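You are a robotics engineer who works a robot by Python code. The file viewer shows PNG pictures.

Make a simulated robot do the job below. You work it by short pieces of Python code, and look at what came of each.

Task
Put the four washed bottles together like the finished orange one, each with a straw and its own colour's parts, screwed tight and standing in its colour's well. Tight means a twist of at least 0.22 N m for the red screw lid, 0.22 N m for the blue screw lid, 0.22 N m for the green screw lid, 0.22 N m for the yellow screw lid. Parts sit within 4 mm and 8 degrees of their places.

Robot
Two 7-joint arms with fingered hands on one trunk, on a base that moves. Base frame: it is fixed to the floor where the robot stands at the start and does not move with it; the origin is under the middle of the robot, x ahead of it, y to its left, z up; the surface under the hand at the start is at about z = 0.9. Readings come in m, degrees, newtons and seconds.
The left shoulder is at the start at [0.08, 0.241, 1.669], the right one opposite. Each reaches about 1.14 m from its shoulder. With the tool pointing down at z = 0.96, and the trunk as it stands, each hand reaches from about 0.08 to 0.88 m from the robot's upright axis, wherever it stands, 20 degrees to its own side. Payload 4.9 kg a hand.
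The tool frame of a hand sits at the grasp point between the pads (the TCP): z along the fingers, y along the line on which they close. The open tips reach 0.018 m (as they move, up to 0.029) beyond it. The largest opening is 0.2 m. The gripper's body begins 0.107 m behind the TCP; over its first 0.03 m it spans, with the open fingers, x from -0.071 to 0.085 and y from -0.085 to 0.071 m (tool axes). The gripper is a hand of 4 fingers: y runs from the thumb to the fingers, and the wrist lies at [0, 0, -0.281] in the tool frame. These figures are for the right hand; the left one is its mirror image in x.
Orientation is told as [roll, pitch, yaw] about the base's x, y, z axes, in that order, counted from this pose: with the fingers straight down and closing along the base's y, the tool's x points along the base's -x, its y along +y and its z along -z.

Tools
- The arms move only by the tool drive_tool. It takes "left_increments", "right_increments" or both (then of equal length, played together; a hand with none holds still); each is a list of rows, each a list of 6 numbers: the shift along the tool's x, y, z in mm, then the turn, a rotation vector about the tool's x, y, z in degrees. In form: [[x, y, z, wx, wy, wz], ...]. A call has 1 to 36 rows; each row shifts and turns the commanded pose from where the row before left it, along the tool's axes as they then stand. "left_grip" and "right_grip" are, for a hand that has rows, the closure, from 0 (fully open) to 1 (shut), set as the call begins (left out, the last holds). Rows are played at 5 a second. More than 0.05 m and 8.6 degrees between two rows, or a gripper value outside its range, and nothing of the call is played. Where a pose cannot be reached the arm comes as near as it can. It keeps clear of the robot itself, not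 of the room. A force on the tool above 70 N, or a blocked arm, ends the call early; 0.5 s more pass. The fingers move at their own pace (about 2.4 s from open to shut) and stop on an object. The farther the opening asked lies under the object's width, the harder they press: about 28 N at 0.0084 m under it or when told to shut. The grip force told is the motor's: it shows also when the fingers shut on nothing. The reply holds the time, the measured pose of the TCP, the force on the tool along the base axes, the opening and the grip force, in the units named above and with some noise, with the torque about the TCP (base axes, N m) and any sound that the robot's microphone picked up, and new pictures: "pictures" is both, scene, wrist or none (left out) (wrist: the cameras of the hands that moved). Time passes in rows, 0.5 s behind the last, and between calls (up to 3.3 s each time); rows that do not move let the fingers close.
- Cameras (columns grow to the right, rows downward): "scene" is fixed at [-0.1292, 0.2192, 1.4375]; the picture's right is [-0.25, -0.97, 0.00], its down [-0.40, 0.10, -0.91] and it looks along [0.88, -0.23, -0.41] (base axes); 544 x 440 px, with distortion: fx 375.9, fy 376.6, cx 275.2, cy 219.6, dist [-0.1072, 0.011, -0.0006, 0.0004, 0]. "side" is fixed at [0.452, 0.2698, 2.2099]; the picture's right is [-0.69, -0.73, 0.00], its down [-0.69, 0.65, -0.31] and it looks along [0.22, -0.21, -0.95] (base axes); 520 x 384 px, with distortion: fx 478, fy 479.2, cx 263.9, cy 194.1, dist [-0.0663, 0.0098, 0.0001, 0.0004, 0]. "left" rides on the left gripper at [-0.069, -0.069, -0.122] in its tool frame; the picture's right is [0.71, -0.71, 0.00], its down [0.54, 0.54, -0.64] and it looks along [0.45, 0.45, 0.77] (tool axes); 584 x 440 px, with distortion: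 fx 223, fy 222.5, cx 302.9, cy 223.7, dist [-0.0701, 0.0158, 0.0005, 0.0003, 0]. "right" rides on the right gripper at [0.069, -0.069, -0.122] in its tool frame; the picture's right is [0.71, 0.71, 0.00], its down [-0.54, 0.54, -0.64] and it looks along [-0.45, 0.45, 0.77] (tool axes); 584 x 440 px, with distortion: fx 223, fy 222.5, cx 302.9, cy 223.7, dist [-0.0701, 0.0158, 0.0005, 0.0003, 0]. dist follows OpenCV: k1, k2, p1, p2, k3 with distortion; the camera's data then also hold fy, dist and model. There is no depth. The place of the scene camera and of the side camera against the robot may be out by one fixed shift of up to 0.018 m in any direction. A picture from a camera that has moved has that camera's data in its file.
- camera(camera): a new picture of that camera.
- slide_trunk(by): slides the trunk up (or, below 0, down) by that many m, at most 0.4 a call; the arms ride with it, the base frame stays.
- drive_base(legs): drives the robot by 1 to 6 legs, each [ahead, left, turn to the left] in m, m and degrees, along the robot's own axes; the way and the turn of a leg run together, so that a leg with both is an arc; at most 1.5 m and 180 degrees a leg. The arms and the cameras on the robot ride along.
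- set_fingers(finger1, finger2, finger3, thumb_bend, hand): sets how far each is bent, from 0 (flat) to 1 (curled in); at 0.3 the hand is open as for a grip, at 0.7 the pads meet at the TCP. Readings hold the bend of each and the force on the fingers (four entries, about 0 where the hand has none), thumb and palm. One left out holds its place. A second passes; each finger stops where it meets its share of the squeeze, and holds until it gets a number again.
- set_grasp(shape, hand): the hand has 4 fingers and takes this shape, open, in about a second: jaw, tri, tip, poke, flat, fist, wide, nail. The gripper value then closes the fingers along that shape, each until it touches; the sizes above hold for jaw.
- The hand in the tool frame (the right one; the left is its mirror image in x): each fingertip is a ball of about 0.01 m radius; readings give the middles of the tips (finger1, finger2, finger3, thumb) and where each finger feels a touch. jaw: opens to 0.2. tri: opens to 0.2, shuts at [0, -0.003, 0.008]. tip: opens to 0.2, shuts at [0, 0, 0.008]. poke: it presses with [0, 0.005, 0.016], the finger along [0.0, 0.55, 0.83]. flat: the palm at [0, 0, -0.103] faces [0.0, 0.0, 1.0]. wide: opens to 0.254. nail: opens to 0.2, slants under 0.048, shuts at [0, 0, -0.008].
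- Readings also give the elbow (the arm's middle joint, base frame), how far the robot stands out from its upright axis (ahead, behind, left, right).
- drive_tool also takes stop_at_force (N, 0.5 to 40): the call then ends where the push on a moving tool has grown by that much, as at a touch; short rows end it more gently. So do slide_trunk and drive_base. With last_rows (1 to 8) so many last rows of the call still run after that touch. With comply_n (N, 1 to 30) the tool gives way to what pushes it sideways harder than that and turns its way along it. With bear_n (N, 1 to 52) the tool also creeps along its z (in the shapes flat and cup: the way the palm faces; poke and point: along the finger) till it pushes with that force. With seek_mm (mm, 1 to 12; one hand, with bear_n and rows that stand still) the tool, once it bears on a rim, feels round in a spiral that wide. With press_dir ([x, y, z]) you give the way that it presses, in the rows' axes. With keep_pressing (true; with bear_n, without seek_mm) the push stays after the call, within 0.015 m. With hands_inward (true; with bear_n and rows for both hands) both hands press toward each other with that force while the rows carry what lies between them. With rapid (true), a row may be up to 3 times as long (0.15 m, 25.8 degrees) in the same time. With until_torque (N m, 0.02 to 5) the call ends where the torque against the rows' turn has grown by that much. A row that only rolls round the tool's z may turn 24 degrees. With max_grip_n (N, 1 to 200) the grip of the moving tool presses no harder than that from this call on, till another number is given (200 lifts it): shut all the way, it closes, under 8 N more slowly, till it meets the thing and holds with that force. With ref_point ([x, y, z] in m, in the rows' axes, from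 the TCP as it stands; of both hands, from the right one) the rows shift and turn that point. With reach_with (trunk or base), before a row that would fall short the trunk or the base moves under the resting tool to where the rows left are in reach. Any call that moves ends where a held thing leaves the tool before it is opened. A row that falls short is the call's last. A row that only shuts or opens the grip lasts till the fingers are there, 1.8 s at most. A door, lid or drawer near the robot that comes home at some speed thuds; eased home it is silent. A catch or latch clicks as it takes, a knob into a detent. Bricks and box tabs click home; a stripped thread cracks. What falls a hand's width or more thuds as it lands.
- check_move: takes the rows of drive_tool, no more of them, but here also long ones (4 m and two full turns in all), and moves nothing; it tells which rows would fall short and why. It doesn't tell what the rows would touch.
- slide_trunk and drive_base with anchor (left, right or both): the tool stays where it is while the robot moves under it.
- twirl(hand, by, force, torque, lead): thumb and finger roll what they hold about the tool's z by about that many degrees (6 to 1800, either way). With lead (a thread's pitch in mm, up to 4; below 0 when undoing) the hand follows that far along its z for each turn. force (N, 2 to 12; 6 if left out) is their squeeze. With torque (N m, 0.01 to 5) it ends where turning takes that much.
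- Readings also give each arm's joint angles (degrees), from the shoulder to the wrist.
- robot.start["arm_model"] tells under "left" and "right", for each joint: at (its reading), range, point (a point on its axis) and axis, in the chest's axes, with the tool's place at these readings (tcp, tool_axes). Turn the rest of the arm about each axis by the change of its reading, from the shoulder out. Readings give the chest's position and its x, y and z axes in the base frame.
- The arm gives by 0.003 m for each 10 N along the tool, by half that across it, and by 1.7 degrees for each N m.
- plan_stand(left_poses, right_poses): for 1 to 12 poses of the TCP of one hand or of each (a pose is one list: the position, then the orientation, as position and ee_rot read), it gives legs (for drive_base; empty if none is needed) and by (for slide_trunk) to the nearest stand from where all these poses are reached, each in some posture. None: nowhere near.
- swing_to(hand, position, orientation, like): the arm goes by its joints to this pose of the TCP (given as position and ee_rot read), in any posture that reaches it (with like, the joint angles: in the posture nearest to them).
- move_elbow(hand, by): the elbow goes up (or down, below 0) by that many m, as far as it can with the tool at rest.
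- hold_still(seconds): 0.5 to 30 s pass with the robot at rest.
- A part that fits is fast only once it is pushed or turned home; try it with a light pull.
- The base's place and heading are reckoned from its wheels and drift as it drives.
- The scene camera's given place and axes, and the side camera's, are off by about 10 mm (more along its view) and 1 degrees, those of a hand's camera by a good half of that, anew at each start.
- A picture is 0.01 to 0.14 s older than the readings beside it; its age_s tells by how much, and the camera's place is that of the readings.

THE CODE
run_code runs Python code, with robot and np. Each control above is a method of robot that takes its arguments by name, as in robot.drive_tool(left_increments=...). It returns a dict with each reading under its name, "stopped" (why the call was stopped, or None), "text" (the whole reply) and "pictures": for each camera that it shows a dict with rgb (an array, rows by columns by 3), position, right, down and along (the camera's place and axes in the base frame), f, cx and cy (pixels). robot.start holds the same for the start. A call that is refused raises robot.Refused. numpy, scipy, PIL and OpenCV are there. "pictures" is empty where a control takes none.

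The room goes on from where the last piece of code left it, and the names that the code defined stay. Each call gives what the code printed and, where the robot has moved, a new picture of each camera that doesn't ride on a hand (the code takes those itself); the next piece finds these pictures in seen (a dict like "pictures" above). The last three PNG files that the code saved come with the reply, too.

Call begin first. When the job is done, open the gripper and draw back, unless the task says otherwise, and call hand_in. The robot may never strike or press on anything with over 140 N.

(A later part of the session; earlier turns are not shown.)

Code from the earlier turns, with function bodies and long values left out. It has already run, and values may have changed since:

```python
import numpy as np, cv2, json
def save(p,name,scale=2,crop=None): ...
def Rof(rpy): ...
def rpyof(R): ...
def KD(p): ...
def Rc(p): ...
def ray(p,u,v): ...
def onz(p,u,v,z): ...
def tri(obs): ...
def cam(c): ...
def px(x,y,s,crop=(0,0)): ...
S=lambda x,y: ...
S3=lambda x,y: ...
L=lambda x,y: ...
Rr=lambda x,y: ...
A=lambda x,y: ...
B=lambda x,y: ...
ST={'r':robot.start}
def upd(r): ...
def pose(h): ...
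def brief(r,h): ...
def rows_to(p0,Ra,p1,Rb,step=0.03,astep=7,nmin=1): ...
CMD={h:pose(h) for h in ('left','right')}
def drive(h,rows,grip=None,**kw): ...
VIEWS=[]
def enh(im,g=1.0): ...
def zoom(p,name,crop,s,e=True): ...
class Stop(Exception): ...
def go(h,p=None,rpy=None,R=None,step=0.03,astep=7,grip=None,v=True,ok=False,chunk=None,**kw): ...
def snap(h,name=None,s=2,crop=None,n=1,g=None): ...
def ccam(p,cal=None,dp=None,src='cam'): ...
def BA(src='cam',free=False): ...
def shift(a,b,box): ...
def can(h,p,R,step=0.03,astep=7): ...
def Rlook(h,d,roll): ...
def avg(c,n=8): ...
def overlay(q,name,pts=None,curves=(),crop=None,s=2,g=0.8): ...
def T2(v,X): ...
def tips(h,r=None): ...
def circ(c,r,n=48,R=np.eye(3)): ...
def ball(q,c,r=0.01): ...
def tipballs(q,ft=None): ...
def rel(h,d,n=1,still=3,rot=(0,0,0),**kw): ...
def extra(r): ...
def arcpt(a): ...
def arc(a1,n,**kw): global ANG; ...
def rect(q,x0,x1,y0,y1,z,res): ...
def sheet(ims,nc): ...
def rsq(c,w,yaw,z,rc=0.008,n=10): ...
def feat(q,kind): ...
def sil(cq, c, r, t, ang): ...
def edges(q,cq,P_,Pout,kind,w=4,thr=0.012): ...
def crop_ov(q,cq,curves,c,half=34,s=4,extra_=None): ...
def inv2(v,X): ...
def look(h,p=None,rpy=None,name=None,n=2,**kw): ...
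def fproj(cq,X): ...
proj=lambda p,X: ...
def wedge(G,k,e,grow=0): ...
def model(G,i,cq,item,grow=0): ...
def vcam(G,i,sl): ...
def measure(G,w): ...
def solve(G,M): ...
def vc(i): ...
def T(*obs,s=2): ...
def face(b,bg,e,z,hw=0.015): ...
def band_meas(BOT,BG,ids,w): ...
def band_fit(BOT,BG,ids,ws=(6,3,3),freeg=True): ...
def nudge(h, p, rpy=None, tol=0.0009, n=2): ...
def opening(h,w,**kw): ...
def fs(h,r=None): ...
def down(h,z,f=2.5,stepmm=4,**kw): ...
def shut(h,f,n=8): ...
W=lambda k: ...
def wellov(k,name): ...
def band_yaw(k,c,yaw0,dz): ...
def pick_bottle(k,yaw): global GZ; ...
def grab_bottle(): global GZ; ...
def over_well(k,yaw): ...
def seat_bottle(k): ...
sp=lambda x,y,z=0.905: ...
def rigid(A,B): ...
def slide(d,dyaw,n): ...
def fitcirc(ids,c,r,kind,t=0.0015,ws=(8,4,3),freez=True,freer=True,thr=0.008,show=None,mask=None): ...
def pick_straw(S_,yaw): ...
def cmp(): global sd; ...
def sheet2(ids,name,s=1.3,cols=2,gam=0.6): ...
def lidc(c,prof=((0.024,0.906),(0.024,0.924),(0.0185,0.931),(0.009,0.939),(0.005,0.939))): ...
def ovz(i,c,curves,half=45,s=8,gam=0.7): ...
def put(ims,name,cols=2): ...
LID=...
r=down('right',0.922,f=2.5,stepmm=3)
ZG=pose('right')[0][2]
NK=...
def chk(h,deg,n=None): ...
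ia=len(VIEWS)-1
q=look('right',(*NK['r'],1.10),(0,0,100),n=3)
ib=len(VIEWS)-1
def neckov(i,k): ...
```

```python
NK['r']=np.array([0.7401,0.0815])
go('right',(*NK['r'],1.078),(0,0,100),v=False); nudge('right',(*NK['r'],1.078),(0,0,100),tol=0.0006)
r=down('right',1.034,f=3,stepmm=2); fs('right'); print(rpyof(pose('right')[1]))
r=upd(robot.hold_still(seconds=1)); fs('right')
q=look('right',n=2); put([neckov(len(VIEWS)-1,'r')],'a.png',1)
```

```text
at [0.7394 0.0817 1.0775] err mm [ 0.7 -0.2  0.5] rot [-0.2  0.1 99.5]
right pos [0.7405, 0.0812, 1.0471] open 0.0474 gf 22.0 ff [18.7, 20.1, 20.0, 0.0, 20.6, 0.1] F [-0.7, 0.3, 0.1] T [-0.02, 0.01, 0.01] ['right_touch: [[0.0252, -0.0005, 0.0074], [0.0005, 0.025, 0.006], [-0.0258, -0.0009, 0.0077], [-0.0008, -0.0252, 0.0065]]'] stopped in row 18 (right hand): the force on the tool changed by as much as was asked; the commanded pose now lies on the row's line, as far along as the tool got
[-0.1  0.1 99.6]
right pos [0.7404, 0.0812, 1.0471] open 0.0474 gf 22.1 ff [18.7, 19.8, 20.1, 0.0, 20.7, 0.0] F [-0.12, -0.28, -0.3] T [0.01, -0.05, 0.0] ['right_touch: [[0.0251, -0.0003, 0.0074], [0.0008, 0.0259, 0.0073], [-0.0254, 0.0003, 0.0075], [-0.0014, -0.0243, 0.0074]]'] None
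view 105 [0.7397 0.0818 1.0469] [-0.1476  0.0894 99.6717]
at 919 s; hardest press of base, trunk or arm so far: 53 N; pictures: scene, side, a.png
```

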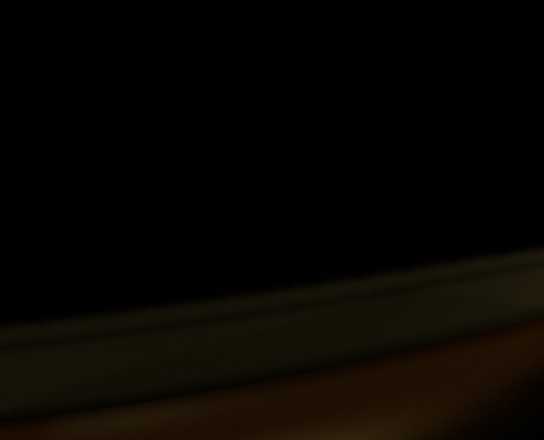

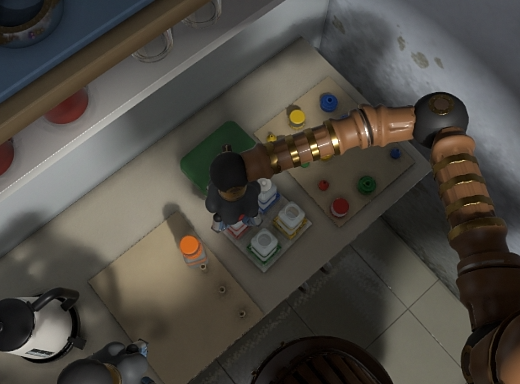

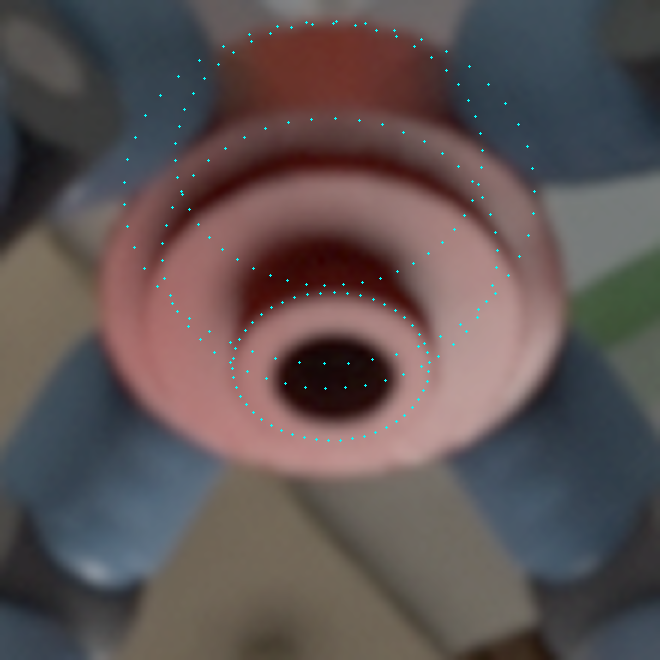

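```python
def st(h='right',tag=''):
    r=ST['r']; p,R=pose(h)
    snd=[l for l in r['text'].split('\n') if any(w in l.lower() for w in('sound','heard','click','thud','crack','snap'))]
    print(tag,'p',np.round(p,4),'rpy',np.round(rpyof(R),1),'F',r[h+'_ft_force'],'T',r[h+'_wrist_torque'],'op',r[h+'_opening'],'gf',r[h+'_grip_force'],snd,(r['stopped'] or '')[:110])
def turn(h,deg,per=5,bear=5,tq=0.12,**kw):
    n=int(round(abs(deg)/per)); rows=[[0,0,0,0,0,deg/n]]*n
    k=dict(kw)
    if bear: k['bear_n']=bear
    if tq: k['until_torque']=tq
    r=upd(robot.drive_tool(**{h+'_increments':rows},**k)); st(h,'turn'); return r
r=upd(robot.drive_tool(right_increments=[[0]*6]*8,bear_n=5,right_grip=1.0,max_grip_n=13)); st(tag='bear')
for k in range(3):
    r=turn('right',45)
    if r['stopped']: break
print(r['text'])
```

```text
bear p [0.7401 0.0814 1.0471] rpy [-0.3  0.1 99.6] F [0.0, -0.9, 4.7] T [0.0, -0.03, 0.0] op 0.0471 gf 13.1 [] 
turn p [0.74   0.0815 1.0467] rpy [-0.4  0.1 55.2] F [-1.1, 0.0, 5.2] T [0.0, -0.04, 0.06] op 0.0469 gf 13.2 [] 
turn p [0.7403 0.0827 1.0466] rpy [-0.2  0.1 10.2] F [-1.8, -1.6, 3.3] T [-0.09, 0.02, 0.04] op 0.0469 gf 12.9 [] 
turn p [0.7404 0.0822 1.0461] rpy [  0.   -0.2 -35.2] F [0.5, 1.1, 4.7] T [0.0, 0.03, 0.05] op 0.0469 gf 13.3 [] 
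clock: 926.9
left_position: [0.6015, 0.4995, 1.1694]
left_ee_rot: [-0.1, -0.1, 110.0]
left_ft_force: [0.4, 0.6, 0.2]
left_wrist_torque: [0.0, 0.02, 0.02]
left_opening: 0.0403
left_grip_force: 0.0
left_shape: jaw
left_bend: [0.62, 0.62, 0.62, 0.62]
left_finger forces: [0.1, 0.0, 0.0, 0.0, 0.0, 0.1]
left_fingertips: [[-0.0306, 0.0007, 0.008], [0.0001, 0.0304, 0.0088], [0.0301, -0.0007, 0.0077], [-0.0006, -0.0305, 0.0084]]
left_joint angles: [56.6, 107.5, -106.6, 133.0, -88.2, 66.2, 92.8]
left_elbow: [0.4428, 0.8467, 1.6181]
right_position: [0.7404, 0.0822, 1.0461]
right_ee_rot: [0.0, -0.2, -35.2]
right_ft_force: [0.5, 1.1, 4.7]
right_wrist_torque: [0.0, 0.03, 0.05]
right_opening: 0.0469
right_grip_force: 13.3
right_shape: jaw
right_bend: [0.61, 0.61, 0.61, 0.6]
right_finger forces: [11.6, 12.4, 12.6, 0.1, 13.2, 0.0]
right_fingertips: [[0.0316, -0.0002, 0.0079], [0.0, 0.0321, 0.0082], [-0.0325, -0.0004, 0.0084], [-0.0004, -0.0315, 0.0079]]
right_touch: [[0.0251, -0.0014, 0.0078], [0.0015, 0.0255, 0.0085], [-0.026, -0.001, 0.0072], [-0.0014, -0.0246, 0.0084]]
right_joint angles: [48.5, 61.5, -88.5, 106.8, 62.6, -99.1, 1.5]
right_elbow: [0.4785, -0.241, 1.2791]
right joints allow a turn about the tool's z of: [180.0, -180.0]
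trunk travel left (down, up): [-0.512, 0.328]
robot x, y, heading: [0.0987, 0.2648, 0.5]
stands out: [0.714, 0.3, 0.666, 0.597]
chest position: [0.1042, 0.2662, 1.4943]
chest axes: [[0.9999, 0.011, -0.0042], [-0.011, 0.9999, -0.0003], [0.0042, 0.0003, 1.0]]
hardest press of base, trunk or arm so far: 53 N
stops so far: 2
at 927 s; hardest press of base, trunk or arm so far: 53 N; pictures: scene, side
```

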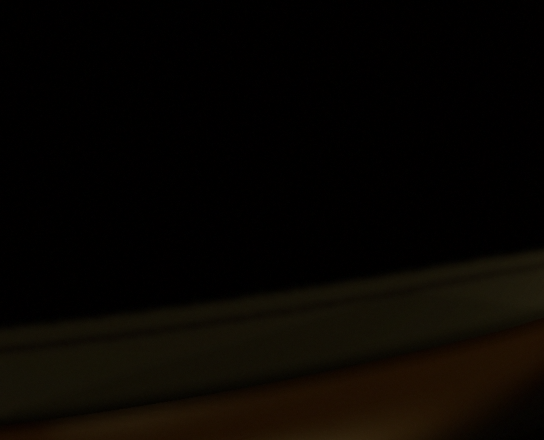

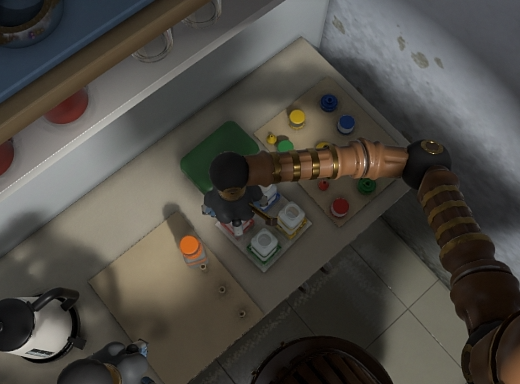

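```python
for k in range(4):
    r=turn('right',40,tq=0.10); print(r['right_elbow'], r['right_joint angles'])
    if r['stopped'] or abs(r['right_wrist_torque'][2])>0.13 or r['right_elbow'][2]<1.15: break
```

```text
turn p [0.7389 0.0812 1.0451] rpy [ -0.1  -0.1 -75.2] F [1.1, -1.4, 4.5] T [-0.05, -0.06, 0.04] op 0.0469 gf 13.5 [] 
[0.4607, -0.2172, 1.2393] [47.9, 54.6, -82.5, 106.8, 56.8, -105.6, 37.6]
turn p [0.7394 0.0811 1.0446] rpy [   0.1   -0.1 -115.2] F [1.0, -1.7, 7.2] T [-0.05, 0.01, 0.06] op 0.0471 gf 12.8 [] 
[0.4446, -0.1834, 1.199] [45.9, 47.1, -75.0, 106.7, 49.4, -112.0, 72.4]
turn p [0.7395 0.0816 1.0447] rpy [   0.3    0.  -155.1] F [1.6, -0.9, 4.5] T [0.0, -0.02, 0.03] op 0.047 gf 12.5 [] 
[0.4342, -0.153, 1.1697] [43.3, 41.3, -68.2, 106.8, 42.9, -116.7, 107.5]
turn p [0.7393 0.082  1.0444] rpy [ -0.1   0.4 164.7] F [1.3, -1.6, 5.8] T [-0.06, -0.05, 0.04] op 0.047 gf 12.9 [] 
[0.4274, -0.1516, 1.1687] [43.3, 40.9, -67.9, 106.9, 42.5, -116.8, 147.2]
at 935 s; hardest press of base, trunk or arm so far: 53 N; pictures: scene, side
```

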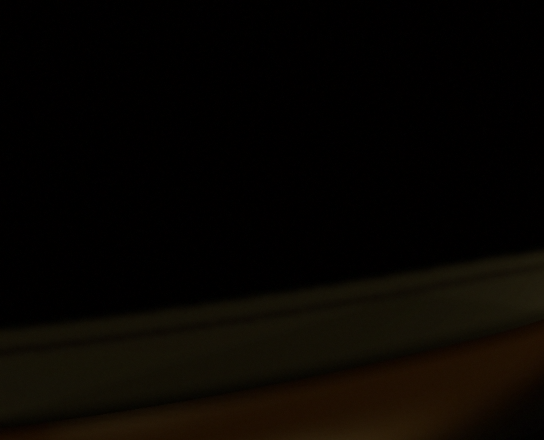

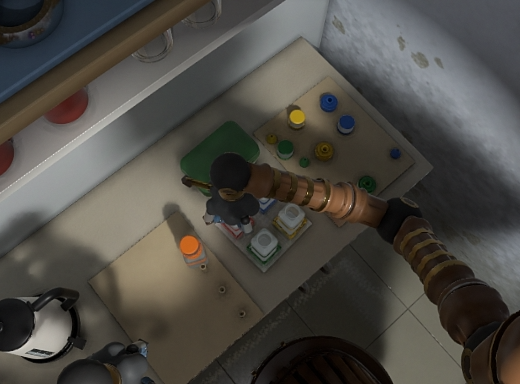

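```python
def spin(h,deg,per=15):
    n=int(np.ceil(abs(deg)/per)); r=upd(robot.drive_tool(**{h+'_increments':[[0,0,0,0,0,deg/n]]*n+[[0]*6]*2})); return r
def regrip(k,back,yaw,f=13):
    h='right'; p0=pose(h)[0].copy()
    opening(h,0.066); st(h,'open')
    rel(h,[0,0,45],n=4)
    spin(h,-back); st(h,'spun')
    go(h,(p0[0],p0[1],p0[2]+0.035),(0,0,yaw),v=False); nudge(h,(p0[0],p0[1],p0[2]+0.035),(0,0,yaw),tol=0.0007)
    r=down(h,p0[2],f=3,stepmm=4); st(h,'down')
    assert not r['stopped']
    shut(h,f); st(h,'shut')
print(CMD if isinstance(CMD,dict) else None)
regrip('r',200,5)
print(ST['r']['right_elbow'])
```

```text
{'left': (array([0.6534, 0.1792, 1.212 ]), array([[-1.    , -0.    , -0.0017],
       [-0.    ,  1.    , -0.0017],
       [ 0.0017, -0.0017, -1.    ]])), 'right': (array([ 0.6224, -0.2693,  1.2091]), array([[-1.    ,  0.    ,  0.    ],
       [ 0.    ,  1.    ,  0.0017],
       [ 0.    ,  0.0017, -1.    ]]))}
open p [0.7392 0.0814 1.0442] rpy [ -0.2   0.3 164.7] F [0.3, -0.6, -0.2] T [0.07, 0.04, 0.01] op 0.0668 gf 0.0 [] 
spun p [0.7393 0.0811 1.0877] rpy [-0.1  0.1  4.7] F [-0.1, -0.5, -0.6] T [-0.04, 0.02, -0.02] op 0.0669 gf 0.1 [] 
at [0.7397 0.082  1.0788] err mm [-0.4  0.   0.6] rot [-0.2  0.3  5.1]
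down p [0.7373 0.0822 1.0437] rpy [-0.2  0.3  5. ] F [-0.3, -0.6, 0.2] T [-0.02, 0.01, 0.01] op 0.0669 gf 0.0 [] 
right pos [0.7393, 0.0813, 1.0429] open 0.0478 gf 13.0 ff [10.7, 11.8, 11.9, 0.0, 11.8, 0.0] F [0.58, -0.02, -0.27] T [0.03, -0.04, 0.03] ['right_touch: [[0.0254, -0.0005, 0.007], [-0.0003, 0.0244, 0.0086], [-0.0246, -0.0016, 0.008], [0.0007, -0.0261, 0.0068]]'] None
shut p [0.7393 0.0813 1.0429] rpy [0.  0.1 5.1] F [-0.4, 0.2, 0.6] T [0.03, -0.04, 0.03] op 0.0478 gf 13.0 [] 
[0.5078, -0.2619, 1.3774]
at 952 s; hardest press of base, trunk or arm so far: 53 N; pictures: scene, side
```

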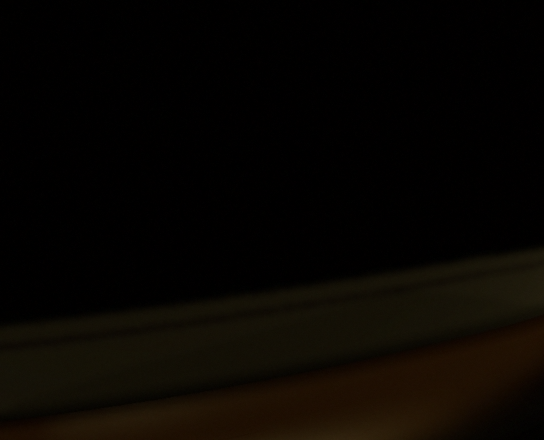

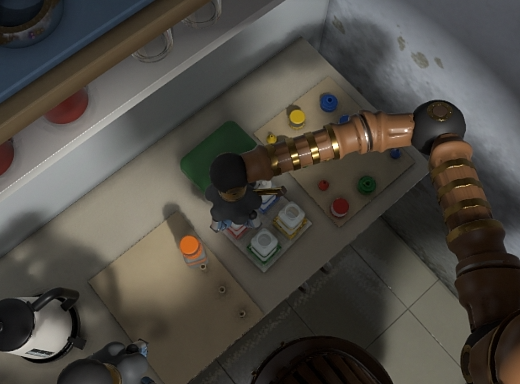

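```python
SREF=avg('side',3)
for k in range(5):
    r=turn('right',36,per=4,tq=0.12)
    if r['stopped'] or abs(r['right_wrist_torque'][2])>0.13 or r['right_elbow'][2]<1.15: break
```

```text
turn p [0.7379 0.0823 1.0419] rpy [  0.1   0.2 -31. ] F [1.3, 0.0, 3.8] T [0.02, -0.07, 0.02] op 0.0477 gf 13.0 [] 
turn p [0.7383 0.0823 1.0414] rpy [  0.3   0.  -67.1] F [2.0, -0.9, 4.7] T [0.0, -0.1, 0.04] op 0.0476 gf 13.5 [] 
turn p [0.7399 0.0808 1.0426] rpy [   0.     0.1 -102.7] F [1.5, -0.4, 4.3] T [-0.01, -0.11, 0.0] op 0.0476 gf 12.7 [] 
turn p [0.7399 0.0808 1.0421] rpy [   0.     0.2 -138.7] F [1.2, -2.0, 5.1] T [0.0, -0.06, 0.02] op 0.0481 gf 12.9 [] 
turn p [0.7395 0.0816 1.0417] rpy [   0.     0.4 -174.9] F [2.1, -1.7, 5.1] T [-0.03, -0.08, 0.03] op 0.0477 gf 13.3 []
at 963 s; hardest press of base, trunk or arm so far: 53 N; pictures: scene, side
```

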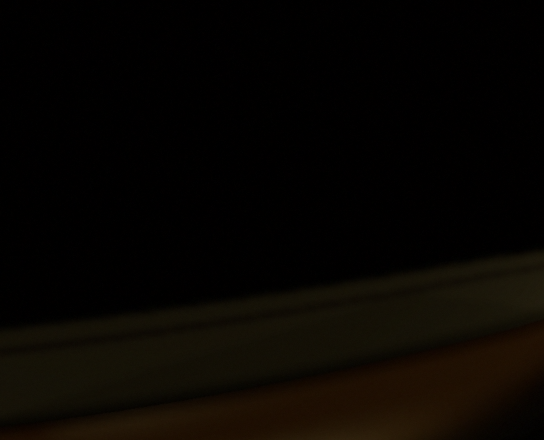

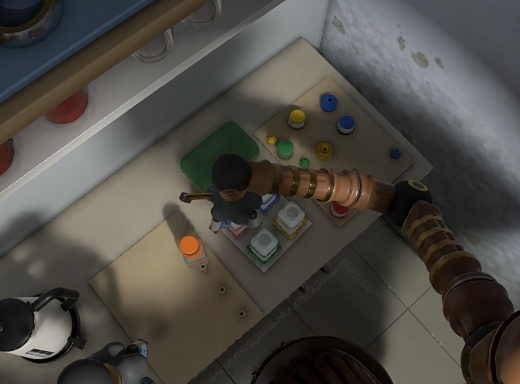

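```python
rel('right',[0,0,1.0],still=2)
regrip('r',255,80)
for k in range(7):
    r=turn('right',36,per=4,tq=0.12)
    if r['stopped'] or abs(r['right_wrist_torque'][2])>0.13 or r['right_elbow'][2]<1.15: break
```

```text
open p [0.7394 0.0818 1.0422] rpy [   0.1    0.  -174.9] F [1.2, -1.1, -0.5] T [0.01, 0.0, 0.05] op 0.0665 gf 0.1 [] 
spun p [0.7393 0.0822 1.0845] rpy [ 0.1  0.2 80.1] F [0.3, 0.1, -0.3] T [0.0, 0.0, -0.02] op 0.0666 gf 0.0 [] 
at [0.7383 0.0825 1.077 ] err mm [ 1.  -0.5 -0.1] rot [ 0.2 -0.4 79.9]
down p [0.7389 0.0812 1.0423] rpy [ 0.1 -0.4 79.9] F [-1.1, 0.2, -1.3] T [0.01, 0.01, -0.02] op 0.0666 gf 0.0 [] 
right pos [0.739, 0.0812, 1.0421] open 0.0468 gf 13.5 ff [13.1, 11.3, 12.3, 0.0, 12.0, 0.0] F [0.11, -0.21, -0.07] T [-0.02, 0.0, -0.02] ['right_touch: [[0.0259, -0.0003, 0.0076], [0.0021, 0.0254, 0.008], [-0.026, 0.0014, 0.0081], [-0.0007, -0.0253, 0.0079]]'] None
shut p [0.739  0.0812 1.0421] rpy [ 0.1 -0.4 79.9] F [0.3, -0.2, -0.1] T [-0.02, 0.0, -0.02] op 0.0468 gf 13.5 [] 
turn p [0.7406 0.0812 1.0409] rpy [-0.1 -0.1 44. ] F [0.7, -0.6, 4.5] T [-0.02, -0.06, 0.02] op 0.0473 gf 13.2 [] 
turn p [0.7402 0.0811 1.0406] rpy [-0.2 -0.4  8.3] F [1.7, -0.1, 4.7] T [-0.01, -0.06, 0.04] op 0.0473 gf 12.9 [] 
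turn p [0.7398 0.0815 1.0396] rpy [  0.2  -0.1 -27.9] F [1.3, -0.5, 2.6] T [-0.06, -0.11, 0.04] op 0.0474 gf 12.7 [] 
turn p [0.7401 0.0813 1.0391] rpy [  0.7  -0.1 -64. ] F [1.4, 0.1, 4.2] T [-0.08, -0.04, 0.03] op 0.0474 gf 13.3 [] 
turn p [0.7393 0.0835 1.0401] rpy [   0.4    0.2 -100. ] F [0.3, -1.3, 4.6] T [-0.08, -0.01, 0.05] op 0.0473 gf 13.1 [] 
turn p [0.7397 0.0835 1.0397] rpy [  -0.2    0.1 -135.8] F [0.4, -1.8, 4.4] T [-0.04, -0.05, 0.04] op 0.0477 gf 12.8 [] 
turn p [0.7411 0.0817 1.0377] rpy [   0.     0.3 -171.5] F [1.3, -1.7, 5.1] T [-0.03, -0.01, 0.15] op 0.0471 gf 13.3 []
at 996 s; hardest press of base, trunk or arm so far: 53 N; pictures: scene, side
```

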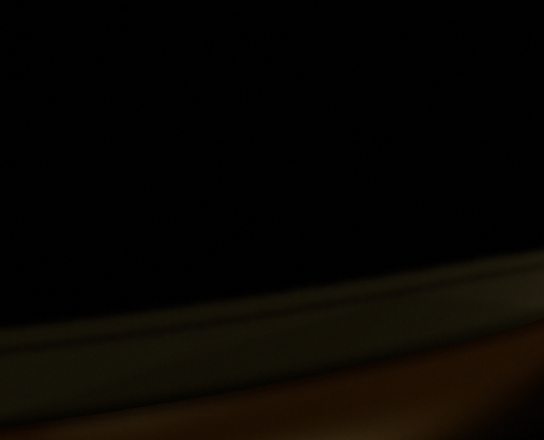

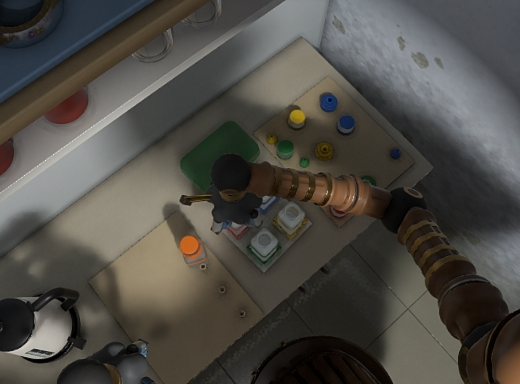

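```python
def tstep(h,deg,bear=5):
    r=upd(robot.drive_tool(**{h+'_increments':[[0,0,0,0,0,deg/2]]*2+[[0]*6]*3},bear_n=bear)); st(h,'step'); return r[h+'_wrist_torque'][2]
for k in range(8):
    t=tstep('right',3)
    if t>0.33: break
q=avg('side',3)
def sidecmp(q,name='a.png',box=(195,160,330,290),s=5):
    a=np.asarray(SREF['rgb']);b=np.asarray(q['rgb'])
    f=lambda im:cv2.resize(np.ascontiguousarray(im[box[1]:box[3],box[0]:box[2]]).astype(np.uint8),None,fx=s,fy=s,interpolation=cv2.INTER_CUBIC)
    put([f(a),f(b)],name)
sidecmp(q)
```

```text
step p [0.7409 0.0817 1.0376] rpy [  -0.4    0.5 -174.9] F [2.0, -1.7, 3.8] T [-0.08, 0.04, 0.22] op 0.0475 gf 12.7 [] 
step p [0.7411 0.0818 1.0374] rpy [  -0.1    0.2 -177.6] F [1.2, -2.5, 4.8] T [-0.03, 0.02, 0.22] op 0.0476 gf 13.3 [] 
step p [0.7412 0.0818 1.0373] rpy [ -0.2   0.2 179.3] F [1.3, -1.3, 6.9] T [-0.01, -0.05, 0.34] op 0.0476 gf 13.2 []
at 1000 s; hardest press of base, trunk or arm so far: 53 N; pictures: scene, side, a.png
```

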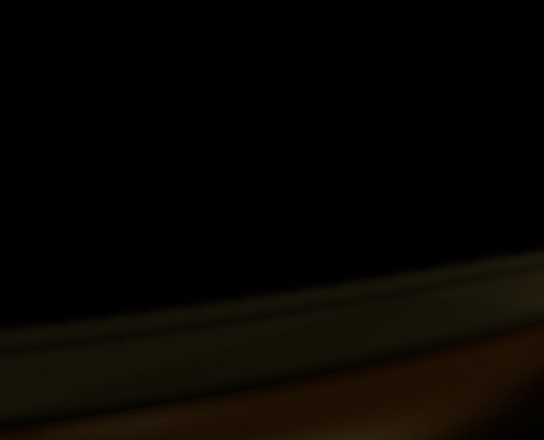

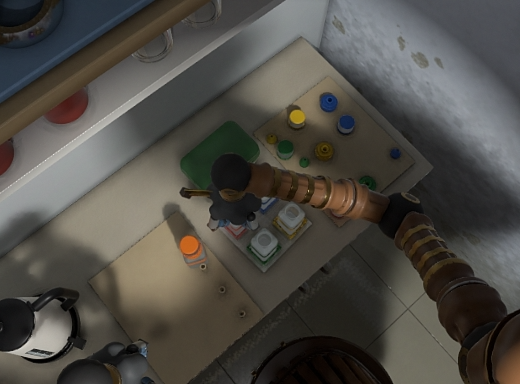

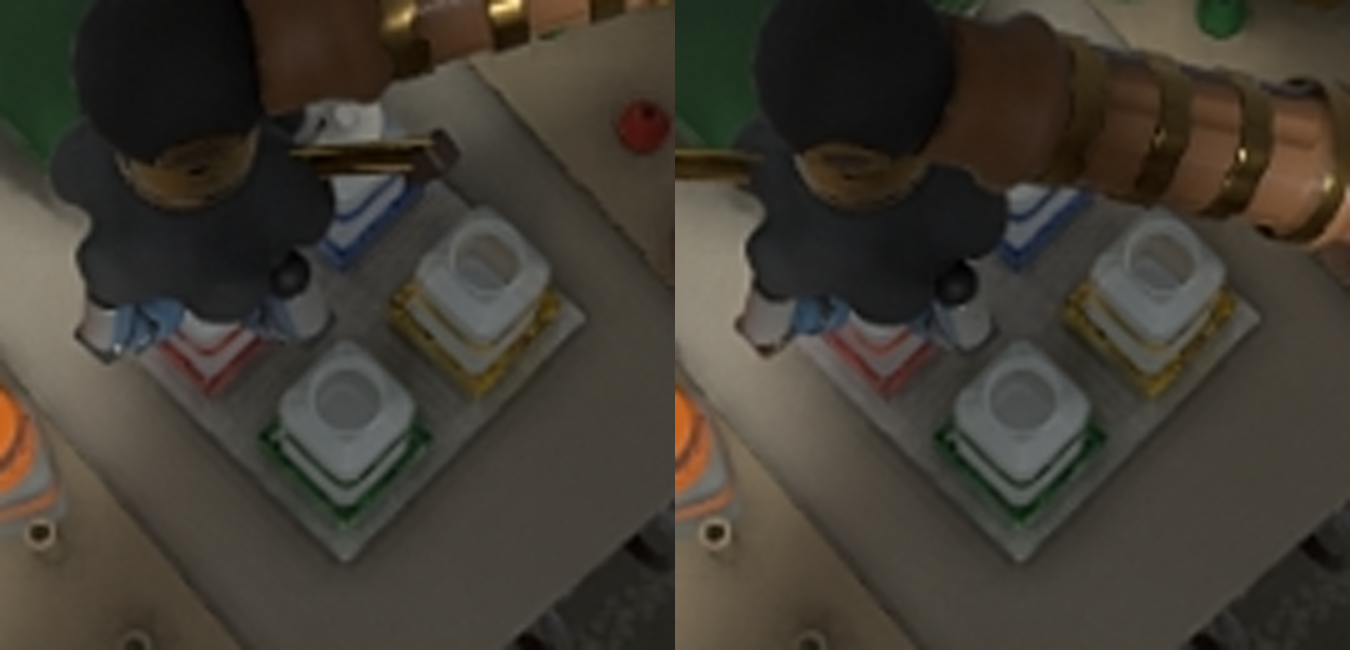

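```python
def tmean(h,n=5):
    v=[]
    for k in range(n):
        r=upd(robot.hold_still(seconds=0.5)); v.append(r[h+'_wrist_torque'][2])
    print('Tz',v,round(float(np.mean(v)),3)); return float(np.mean(v))
t=tmean('right')
if t<0.34:
    tstep('right',2); t=tmean('right')
TQ={'r':t}
```

```text
Tz [0.3, 0.34, 0.3, 0.29, 0.34] 0.314
step p [0.7414 0.0819 1.0373] rpy [  0.2   0.2 177.5] F [0.8, -1.9, 5.6] T [-0.02, 0.04, 0.35] op 0.0476 gf 13.3 [] 
Tz [0.33, 0.36, 0.33, 0.37, 0.33] 0.344
at 1006 s; hardest press of base, trunk or arm so far: 53 N; pictures: scene, side
```

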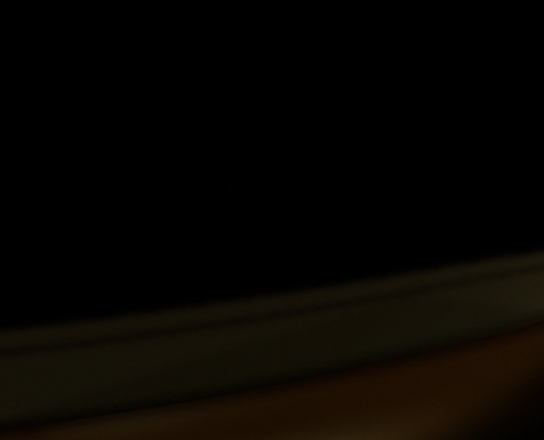

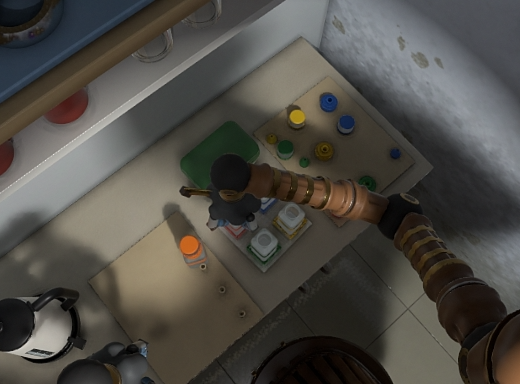

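```python
opening('right',0.07); st(tag='open')
rel('right',[0,0,90],n=6)
spin('right',-215); st()
q=look('right',n=2); zoom(q,'b.png',(200,60,400,260),4)
go('right',(*LID['b'],1.13),(0,0,33))
q=look('right',(*LID['b'],0.985),(0,0,33),n=2); i=len(VIEWS)-1
PROF=((0.0255,0.9075),(0.0255,0.927),(0.0105,0.938))
put([ovz(i,(*LID['b'],0.92),lidc(LID['b'],PROF),90,5)],'a.png',1); print(ST['r']['right_elbow'])
```

```text
open p [0.7414 0.0818 1.0376] rpy [  0.2   0.1 177.5] F [-0.1, 0.0, 0.7] T [-0.02, 0.01, 0.01] op 0.0709 gf 0.0 [] 
 p [0.739  0.0815 1.1251] rpy [ 0.1 -0.4 32.1] F [0.0, 0.6, -0.7] T [-0.01, 0.0, 0.02] op 0.071 gf 0.1 [] 
view 106 [0.7389 0.0805 1.1255] [-0.0228 -0.3353 31.8979]
right t=1020.9 pos [ 0.8234 -0.3792  1.1275] rot [0.4, 0.0, 32.8] F [0.0, -0.9, -0.7] T [-0.01, 0.0, 0.04] open 0.071 gf 0.1 stop None
   elbow [0.4069, -0.3603, 1.4464] out [0.803, 0.3, 0.664, 0.778] q [65.9, 85.1, -92.5, 68.4, 86.6, -85.8, -119.4]
view 107 [ 0.8225 -0.377   0.9855] [ 0.0332  0.1151 33.2282]
[0.4151, -0.3405, 1.3694]
at 1025 s; hardest press of base, trunk or arm so far: 53 N; pictures: scene, side, b.png, a.png
```

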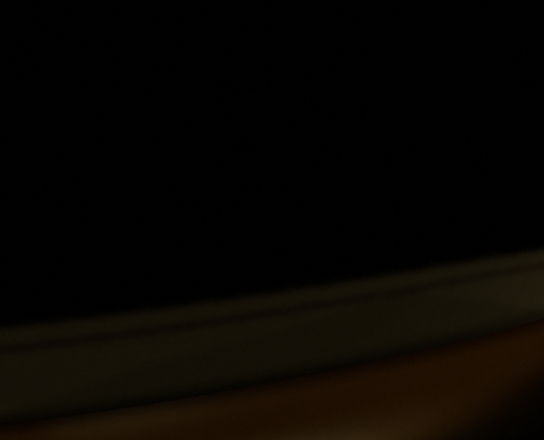

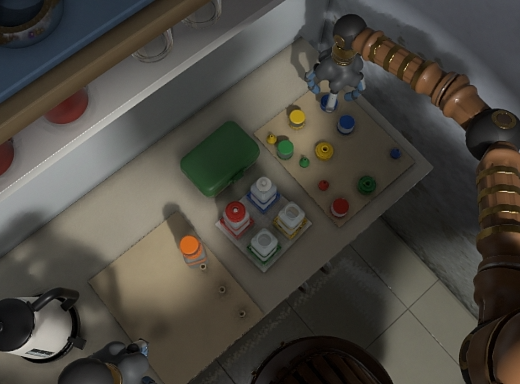

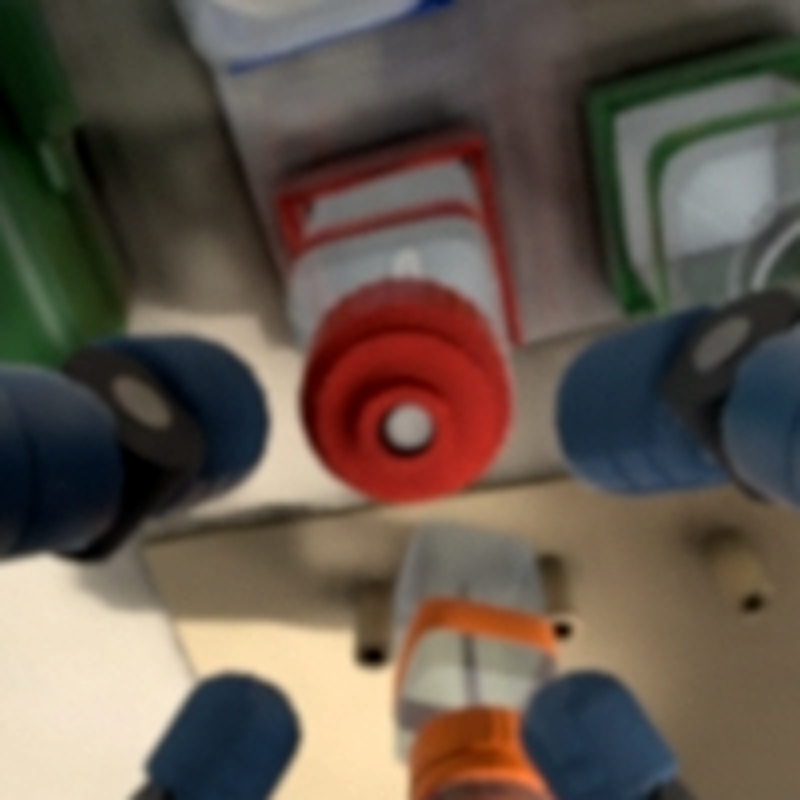

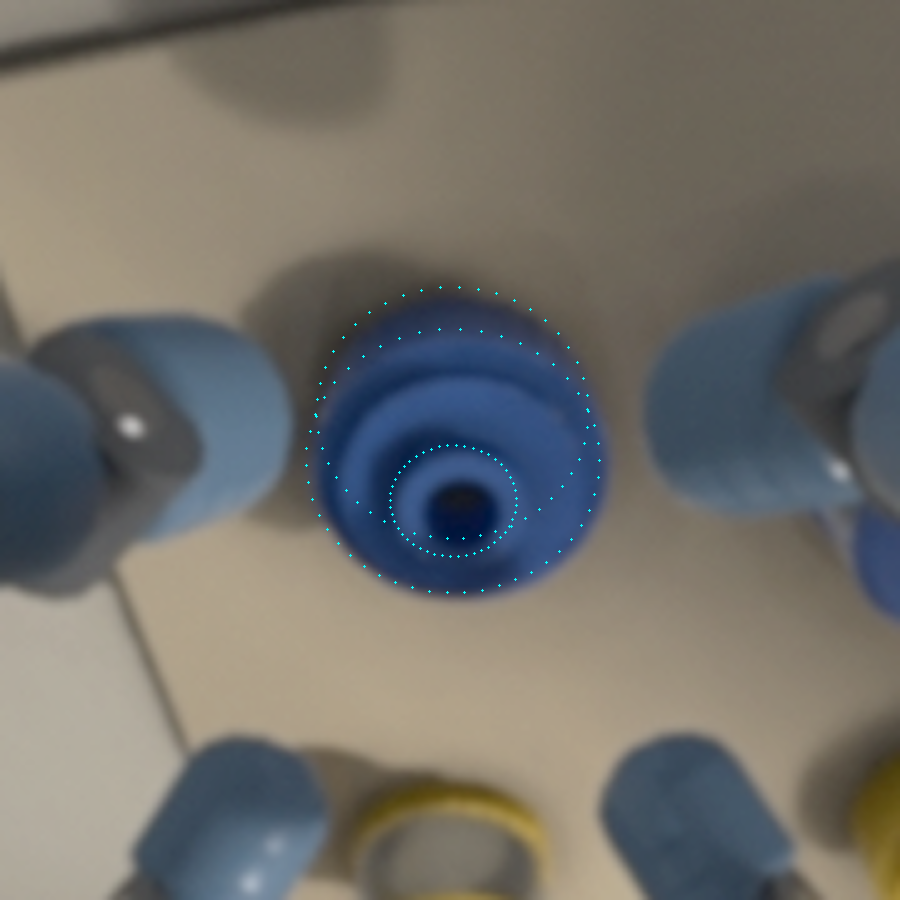

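```python
def pick_lid(k,yaw):
    h='right'; c=LID[k]
    go(h,(*c,0.962),(0,0,yaw),v=False); nudge(h,(*c,0.962),(0,0,yaw))
    r=down(h,0.922,f=2.5,stepmm=3); st(h,'touch'); z=pose(h)[0][2]
    assert 0.924<z<0.931, z
    rel(h,[0,0,1.2]); shut(h,10); shut(h,18,n=4)
    zg=pose(h)[0][2]; rel(h,[0,0,30],n=5); fs(h)
    assert 0.044<ST['r'][h+'_opening']<0.050
    go(h,(*c,1.13),(0,0,yaw),v=False); return zg
LID['b']=np.array([0.822,-0.3758])
zg=pick_lid('b',33); print(zg)
go('right',(*NK['b'],1.13),(0,0,10),v=False)
q=look('right',(*NK['b'],1.10),(0,0,10),n=3); ia=len(VIEWS)-1
q=look('right',(*NK['b'],1.10),(0,0,100),n=3); ib=len(VIEWS)-1
put([neckov(ia,'b'),neckov(ib,'b')],'a.png')
```

```text
at [ 0.821  -0.3741  0.9616] err mm [ 1.  -1.7  0.4] rot [ 0.6 -0.1 33.2]
touch p [ 0.8215 -0.3738  0.9281] rpy [ 0.5 -0.2 33.2] F [-0.1, -0.4, 0.0] T [-0.01, 0.01, 0.0] op 0.0712 gf 0.0 [] stopped in row 14 (right hand): the force on the tool changed by as much as was asked; the commanded pose now 
right pos [0.8222, -0.3738, 0.9281] open 0.0486 gf 9.8 ff [8.9, 8.0, 8.3, 0.1, 8.3, 0.0] F [0.09, -0.02, 0.13] T [-0.03, 0.02, -0.02] ['right_touch: [[0.0263, -0.0011, 0.0083], [0.0007, 0.0239, 0.0078], [-0.0261, 0.0014, 0.0083], [-0.0009, -0.0273, 0.0086]]'] None
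right pos [0.8222, -0.3738, 0.9281] open 0.0491 gf 17.9 ff [15.6, 14.2, 15.6, 0.0, 15.1, 0.0] F [0.14, -0.07, -0.09] T [0.05, -0.01, -0.01] ['right_touch: [[0.0262, -0.0006, 0.0085], [-0.0002, 0.0239, 0.0069], [-0.0267, 0.001, 0.0069], [-0.0013, -0.0272, 0.0072]]'] None
right pos [0.8216, -0.3758, 0.9591] open 0.0491 gf 18.3 ff [15.6, 14.1, 15.5, 0.1, 15.1, 0.0] F [0.1, -0.21, 0.06] T [-0.01, -0.04, 0.02] ['right_touch: [[0.0257, -0.0011, 0.0076], [0.0003, 0.0241, 0.0073], [-0.026, 0.0011, 0.0072], [-0.0005, -0.0268, 0.0068]]'] None
0.9281
view 108 [ 0.7443 -0.0208  1.1005] [-0.0749  0.1666 10.2861]
view 109 [ 0.7422 -0.0216  1.0995] [ 0.1456 -0.1478 99.8488]
at 1054 s; hardest press of base, trunk or arm so far: 53 N; pictures: scene, side, a.png
```

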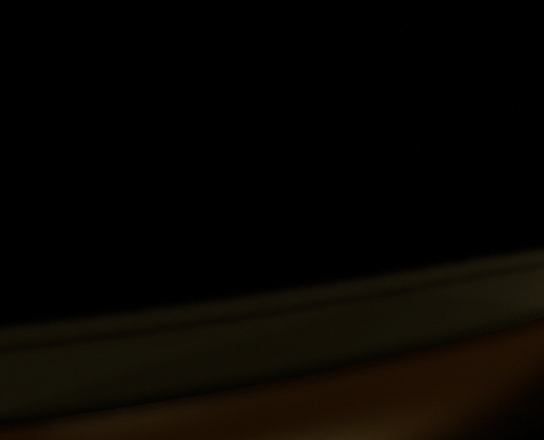

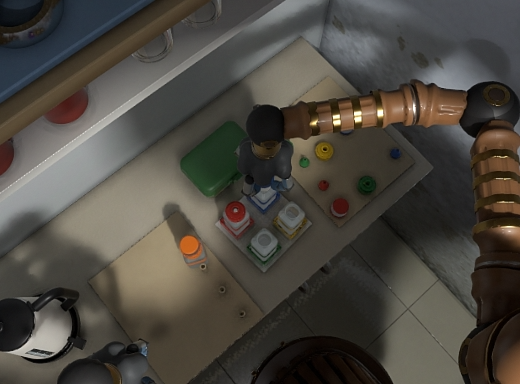

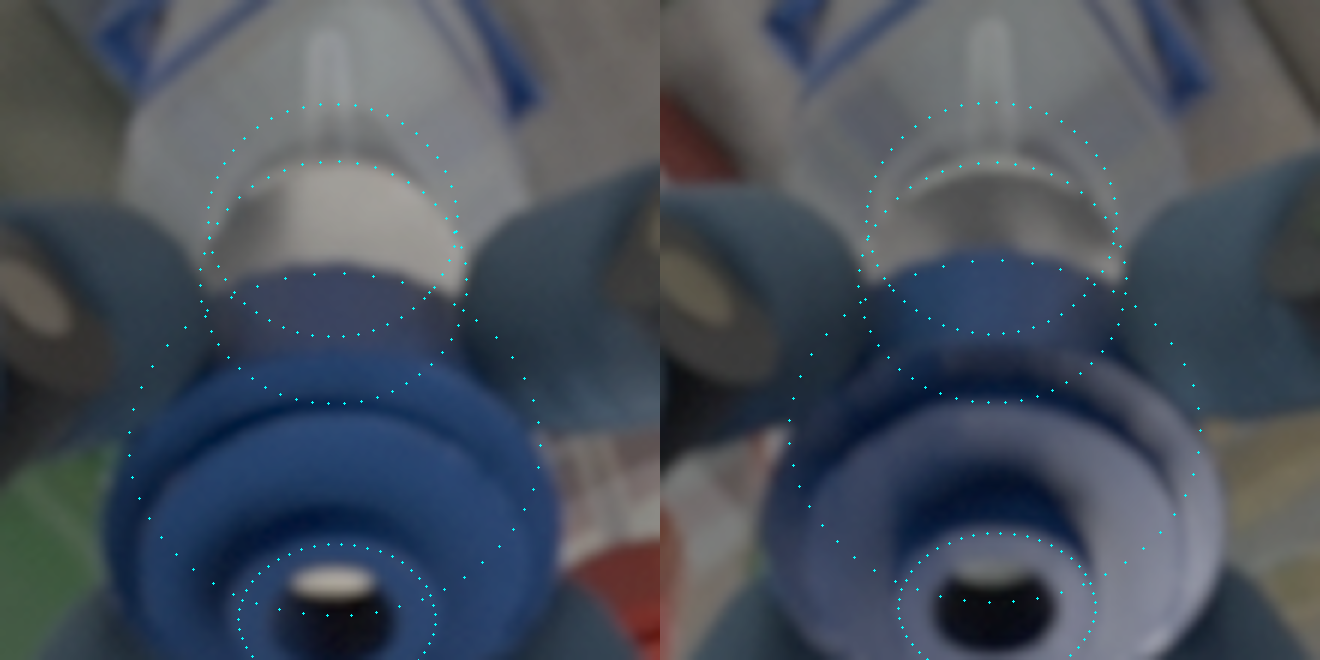

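```python
def hoff(h='right',n=3):
    v=[]
    for k in range(n):
        r=upd(robot.hold_still(seconds=0.5)); t=np.array(r[h+'_fingertips']); v.append([(t[0,0]+t[2,0])/2,(t[1,1]+t[3,1])/2,0])
    return np.mean(v,0)
def set_lid(k,yaw=100):
    h='right'; o=hoff(); print('off',np.round(o*1000,1))
    c=NK[k]-(Rof((0,0,yaw))@o)[:2]
    go(h,(*c,1.076),(0,0,yaw),v=False); nudge(h,(*c,1.076),(0,0,yaw),tol=0.0006)
    r=down(h,1.040,f=3,stepmm=2); st(h,'touch'); return o
o=set_lid('b')
z=pose('right')[0][2]; assert 1.042<z<1.050
r=upd(robot.drive_tool(right_increments=[[0]*6]*6,bear_n=5,right_grip=1.0,max_grip_n=13)); st(tag='bear')
for k in range(4):
    r=turn('right',68,per=5.7,tq=0.12,ref_point=list(map(float,o))); print(r['right_elbow'])
    if r['stopped'] or abs(r['right_wrist_torque'][2])>0.13 or r['right_elbow'][2]<1.13: break
```

```text
off [-0.2 -1.1  0. ]
at [ 0.7413 -0.0219  1.0756] err mm [ 0.9 -0.5  0.4] rot [ -0.2  -0.  100.3]
touch p [ 0.7439 -0.0224  1.0483] rpy [ -0.2   0.  100.3] F [0.0, 0.5, -0.3] T [-0.05, 0.02, -0.02] op 0.0499 gf 17.9 [] stopped in row 16 (right hand): the force on the tool changed by as much as was asked; the commanded pose now 
bear p [ 0.7438 -0.0224  1.0483] rpy [ -0.2   0.  100.4] F [0.1, -0.4, 4.6] T [-0.07, 0.04, 0.01] op 0.0495 gf 13.1 [] 
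turn p [ 0.7434 -0.0205  1.0465] rpy [ 0.2  0.1 32.2] F [1.5, -1.3, 5.2] T [-0.04, -0.01, 0.02] op 0.0496 gf 12.7 [] 
[0.448, -0.3159, 1.3633]
turn p [ 0.7442 -0.0213  1.046 ] rpy [  0.3   0.1 -35.9] F [1.6, -1.0, 3.8] T [-0.02, -0.02, 0.03] op 0.0496 gf 13.0 [] 
[0.4314, -0.2999, 1.301]
turn p [ 0.7443 -0.022   1.045 ] rpy [   0.1    0.3 -103.9] F [0.6, -1.0, 4.7] T [-0.03, -0.02, 0.04] op 0.05 gf 13.2 [] 
[0.4141, -0.2645, 1.2311]
turn p [ 0.7434 -0.0233  1.0452] rpy [   0.2    0.1 -172. ] F [0.5, -1.4, 3.6] T [-0.09, -0.02, 0.04] op 0.05 gf 12.9 [] 
[0.4042, -0.2045, 1.1689]
at 1075 s; hardest press of base, trunk or arm so far: 53 N; pictures: scene, side
```

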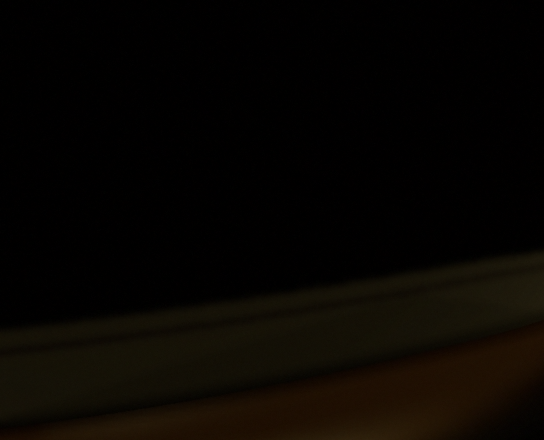

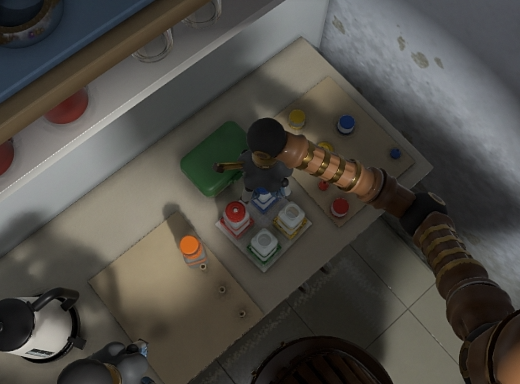

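```python
def regrip(k,back,yaw,f=13,z=None):
    h='right'; p0=pose(h)[0].copy(); p0[:2]=NK[k]
    if z: p0[2]=z
    opening(h,0.066)
    rel(h,[0,0,45],n=4)
    spin(h,-back)
    go(h,(p0[0],p0[1],p0[2]+0.035),(0,0,yaw),v=False); nudge(h,(p0[0],p0[1],p0[2]+0.035),(0,0,yaw),tol=0.0007)
    r=down(h,p0[2],f=3,stepmm=4)
    assert not r['stopped']
    shut(h,f)
def run_turn(total,chunk=68,per=5.7):
    o=hoff(n=2); done=0; n=int(round(total/chunk))
    for k in range(n):
        y0=rpyof(pose('right')[1])[2]
        r=turn('right',chunk,per=per,tq=0.10,ref_point=list(map(float,o)))
        done+=(y0-rpyof(pose('right')[1])[2])%360
        if r['stopped'] or abs(r['right_wrist_torque'][2])>0.13 or r['right_elbow'][2]<1.13: break
    return done
NK['b']=np.array([0.7438,-0.0218])
regrip('b',272,100,z=1.0445); TOT=272
TOT+=run_turn(272); print(TOT)
```

```text
at [ 0.7442 -0.0215  1.0787] err mm [-0.4 -0.3  0.8] rot [  0.1   0.3 100.3]
right pos [0.7455, -0.022, 1.0449] open 0.0474 gf 13.3 ff [11.9, 11.0, 11.9, 0.0, 11.3, 0.0] F [-0.13, -0.1, 0.24] T [-0.03, -0.03, -0.03] ['right_touch: [[0.0262, -0.0015, 0.0076], [0.0004, 0.0277, 0.0072], [-0.0255, 0.002, 0.0082], [-0.0007, -0.0239, 0.0063]]'] None
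turn p [ 0.7445 -0.0223  1.0418] rpy [-0.1  0.2 31.9] F [-1.2, 1.0, 4.0] T [0.0, 0.03, 0.01] op 0.0477 gf 12.7 [] 
turn p [ 0.7431 -0.0235  1.0431] rpy [  0.1  -0.4 -36.1] F [0.2, -0.8, 3.7] T [0.03, 0.01, 0.02] op 0.0478 gf 13.4 [] 
turn p [ 0.7429 -0.0233  1.0411] rpy [   0.1    0.2 -104. ] F [1.8, -2.2, 6.0] T [-0.03, -0.03, 0.01] op 0.0478 gf 12.7 [] 
turn p [ 0.7432 -0.0212  1.0404] rpy [   0.2    0.1 -172.1] F [2.0, -0.3, 4.7] T [0.02, -0.09, 0.05] op 0.0477 gf 13.0 [] 
544.4
at 1105 s; hardest press of base, trunk or arm so far: 53 N; pictures: scene, side
```

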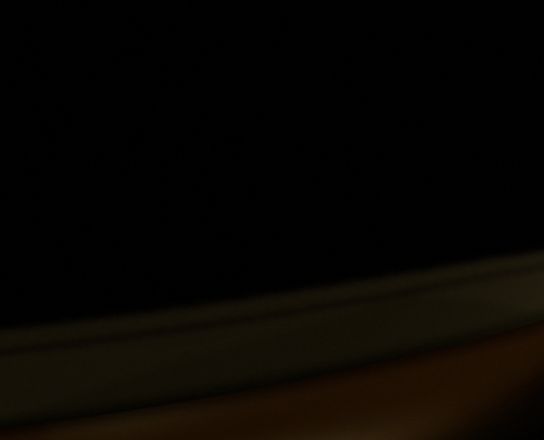

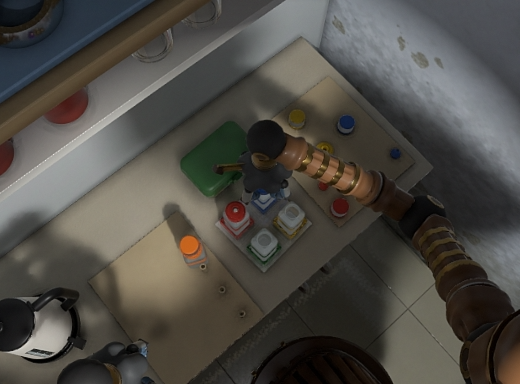

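```python
NK['b']=np.array([0.7432,-0.0222])
regrip('b',272,100,z=1.0418)
TOT+=run_turn(264,chunk=44,per=4); print(TOT)
def tighten(goal=0.335):
    t=tmean('right',3)
    for k in range(12):
        if t>=goal: break
        if -197<rpyof(pose('right')[1])[2]-360 <-190: print('range'); break
        tstep('right',3 if t<0.27 else 2); t=tmean('right',3)
    return tmean('right',4)
if ST['r']['stopped'] or ST['r']['right_wrist_torque'][2]>0.11: TQ['b']=tighten()
```

```text
at [ 0.7429 -0.0232  1.0763] err mm [0.3 1.  0.5] rot [ -0.4   0.1 100.1]
right pos [0.7416, -0.0228, 1.0418] open 0.0489 gf 12.7 ff [12.1, 10.3, 11.4, 0.0, 10.6, 0.0] F [0.42, 0.26, 0.03] T [0.02, -0.04, 0.03] ['right_touch: [[0.0248, -0.0013, 0.0079], [0.0013, 0.0247, 0.0069], [-0.0264, 0.001, 0.0076], [-0.0006, -0.0257, 0.0066]]'] None
turn p [ 0.7416 -0.0231  1.0413] rpy [-0.5 -0.2 55.8] F [2.6, -0.3, 6.3] T [0.01, -0.05, 0.04] op 0.0477 gf 13.1 [] 
turn p [ 0.741 -0.023  1.042] rpy [-0.3 -0.5 11.8] F [1.3, -0.6, 5.2] T [0.0, 0.04, 0.03] op 0.0476 gf 12.6 [] 
turn p [ 0.7418 -0.022   1.0411] rpy [  0.3  -0.4 -32.3] F [1.6, -0.7, 3.6] T [0.08, -0.05, 0.0] op 0.0477 gf 13.5 [] 
turn p [ 0.7409 -0.022   1.0386] rpy [  0.7  -0.1 -76. ] F [0.5, -0.5, 6.3] T [0.01, -0.12, 0.1] op 0.0485 gf 12.6 [] 
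turn p [ 0.7418 -0.0225  1.0399] rpy [  0.2   0.2 -89.1] F [0.1, 0.0, 1.5] T [0.02, -0.06, 0.07] op 0.0481 gf 12.7 [] stopped in row 5 (right hand): the torque grew by the amount asked; the commanded pose is now the measured one
733.5
Tz [0.1, 0.1, 0.12] 0.107
step p [ 0.7415 -0.0224  1.0396] rpy [  0.5   0.4 -92. ] F [-0.1, -0.5, 5.1] T [-0.01, -0.06, 0.33] op 0.0481 gf 12.9 [] 
Tz [0.27, 0.28, 0.32] 0.29
step p [ 0.7415 -0.0222  1.0395] rpy [  0.5   0.1 -93.6] F [0.1, -0.6, 4.5] T [-0.08, 0.01, 0.34] op 0.0481 gf 12.6 [] 
Tz [0.35, 0.34, 0.34] 0.343
Tz [0.37, 0.33, 0.36, 0.32] 0.345
at 1144 s; hardest press of base, trunk or arm so far: 53 N; pictures: scene, side
```

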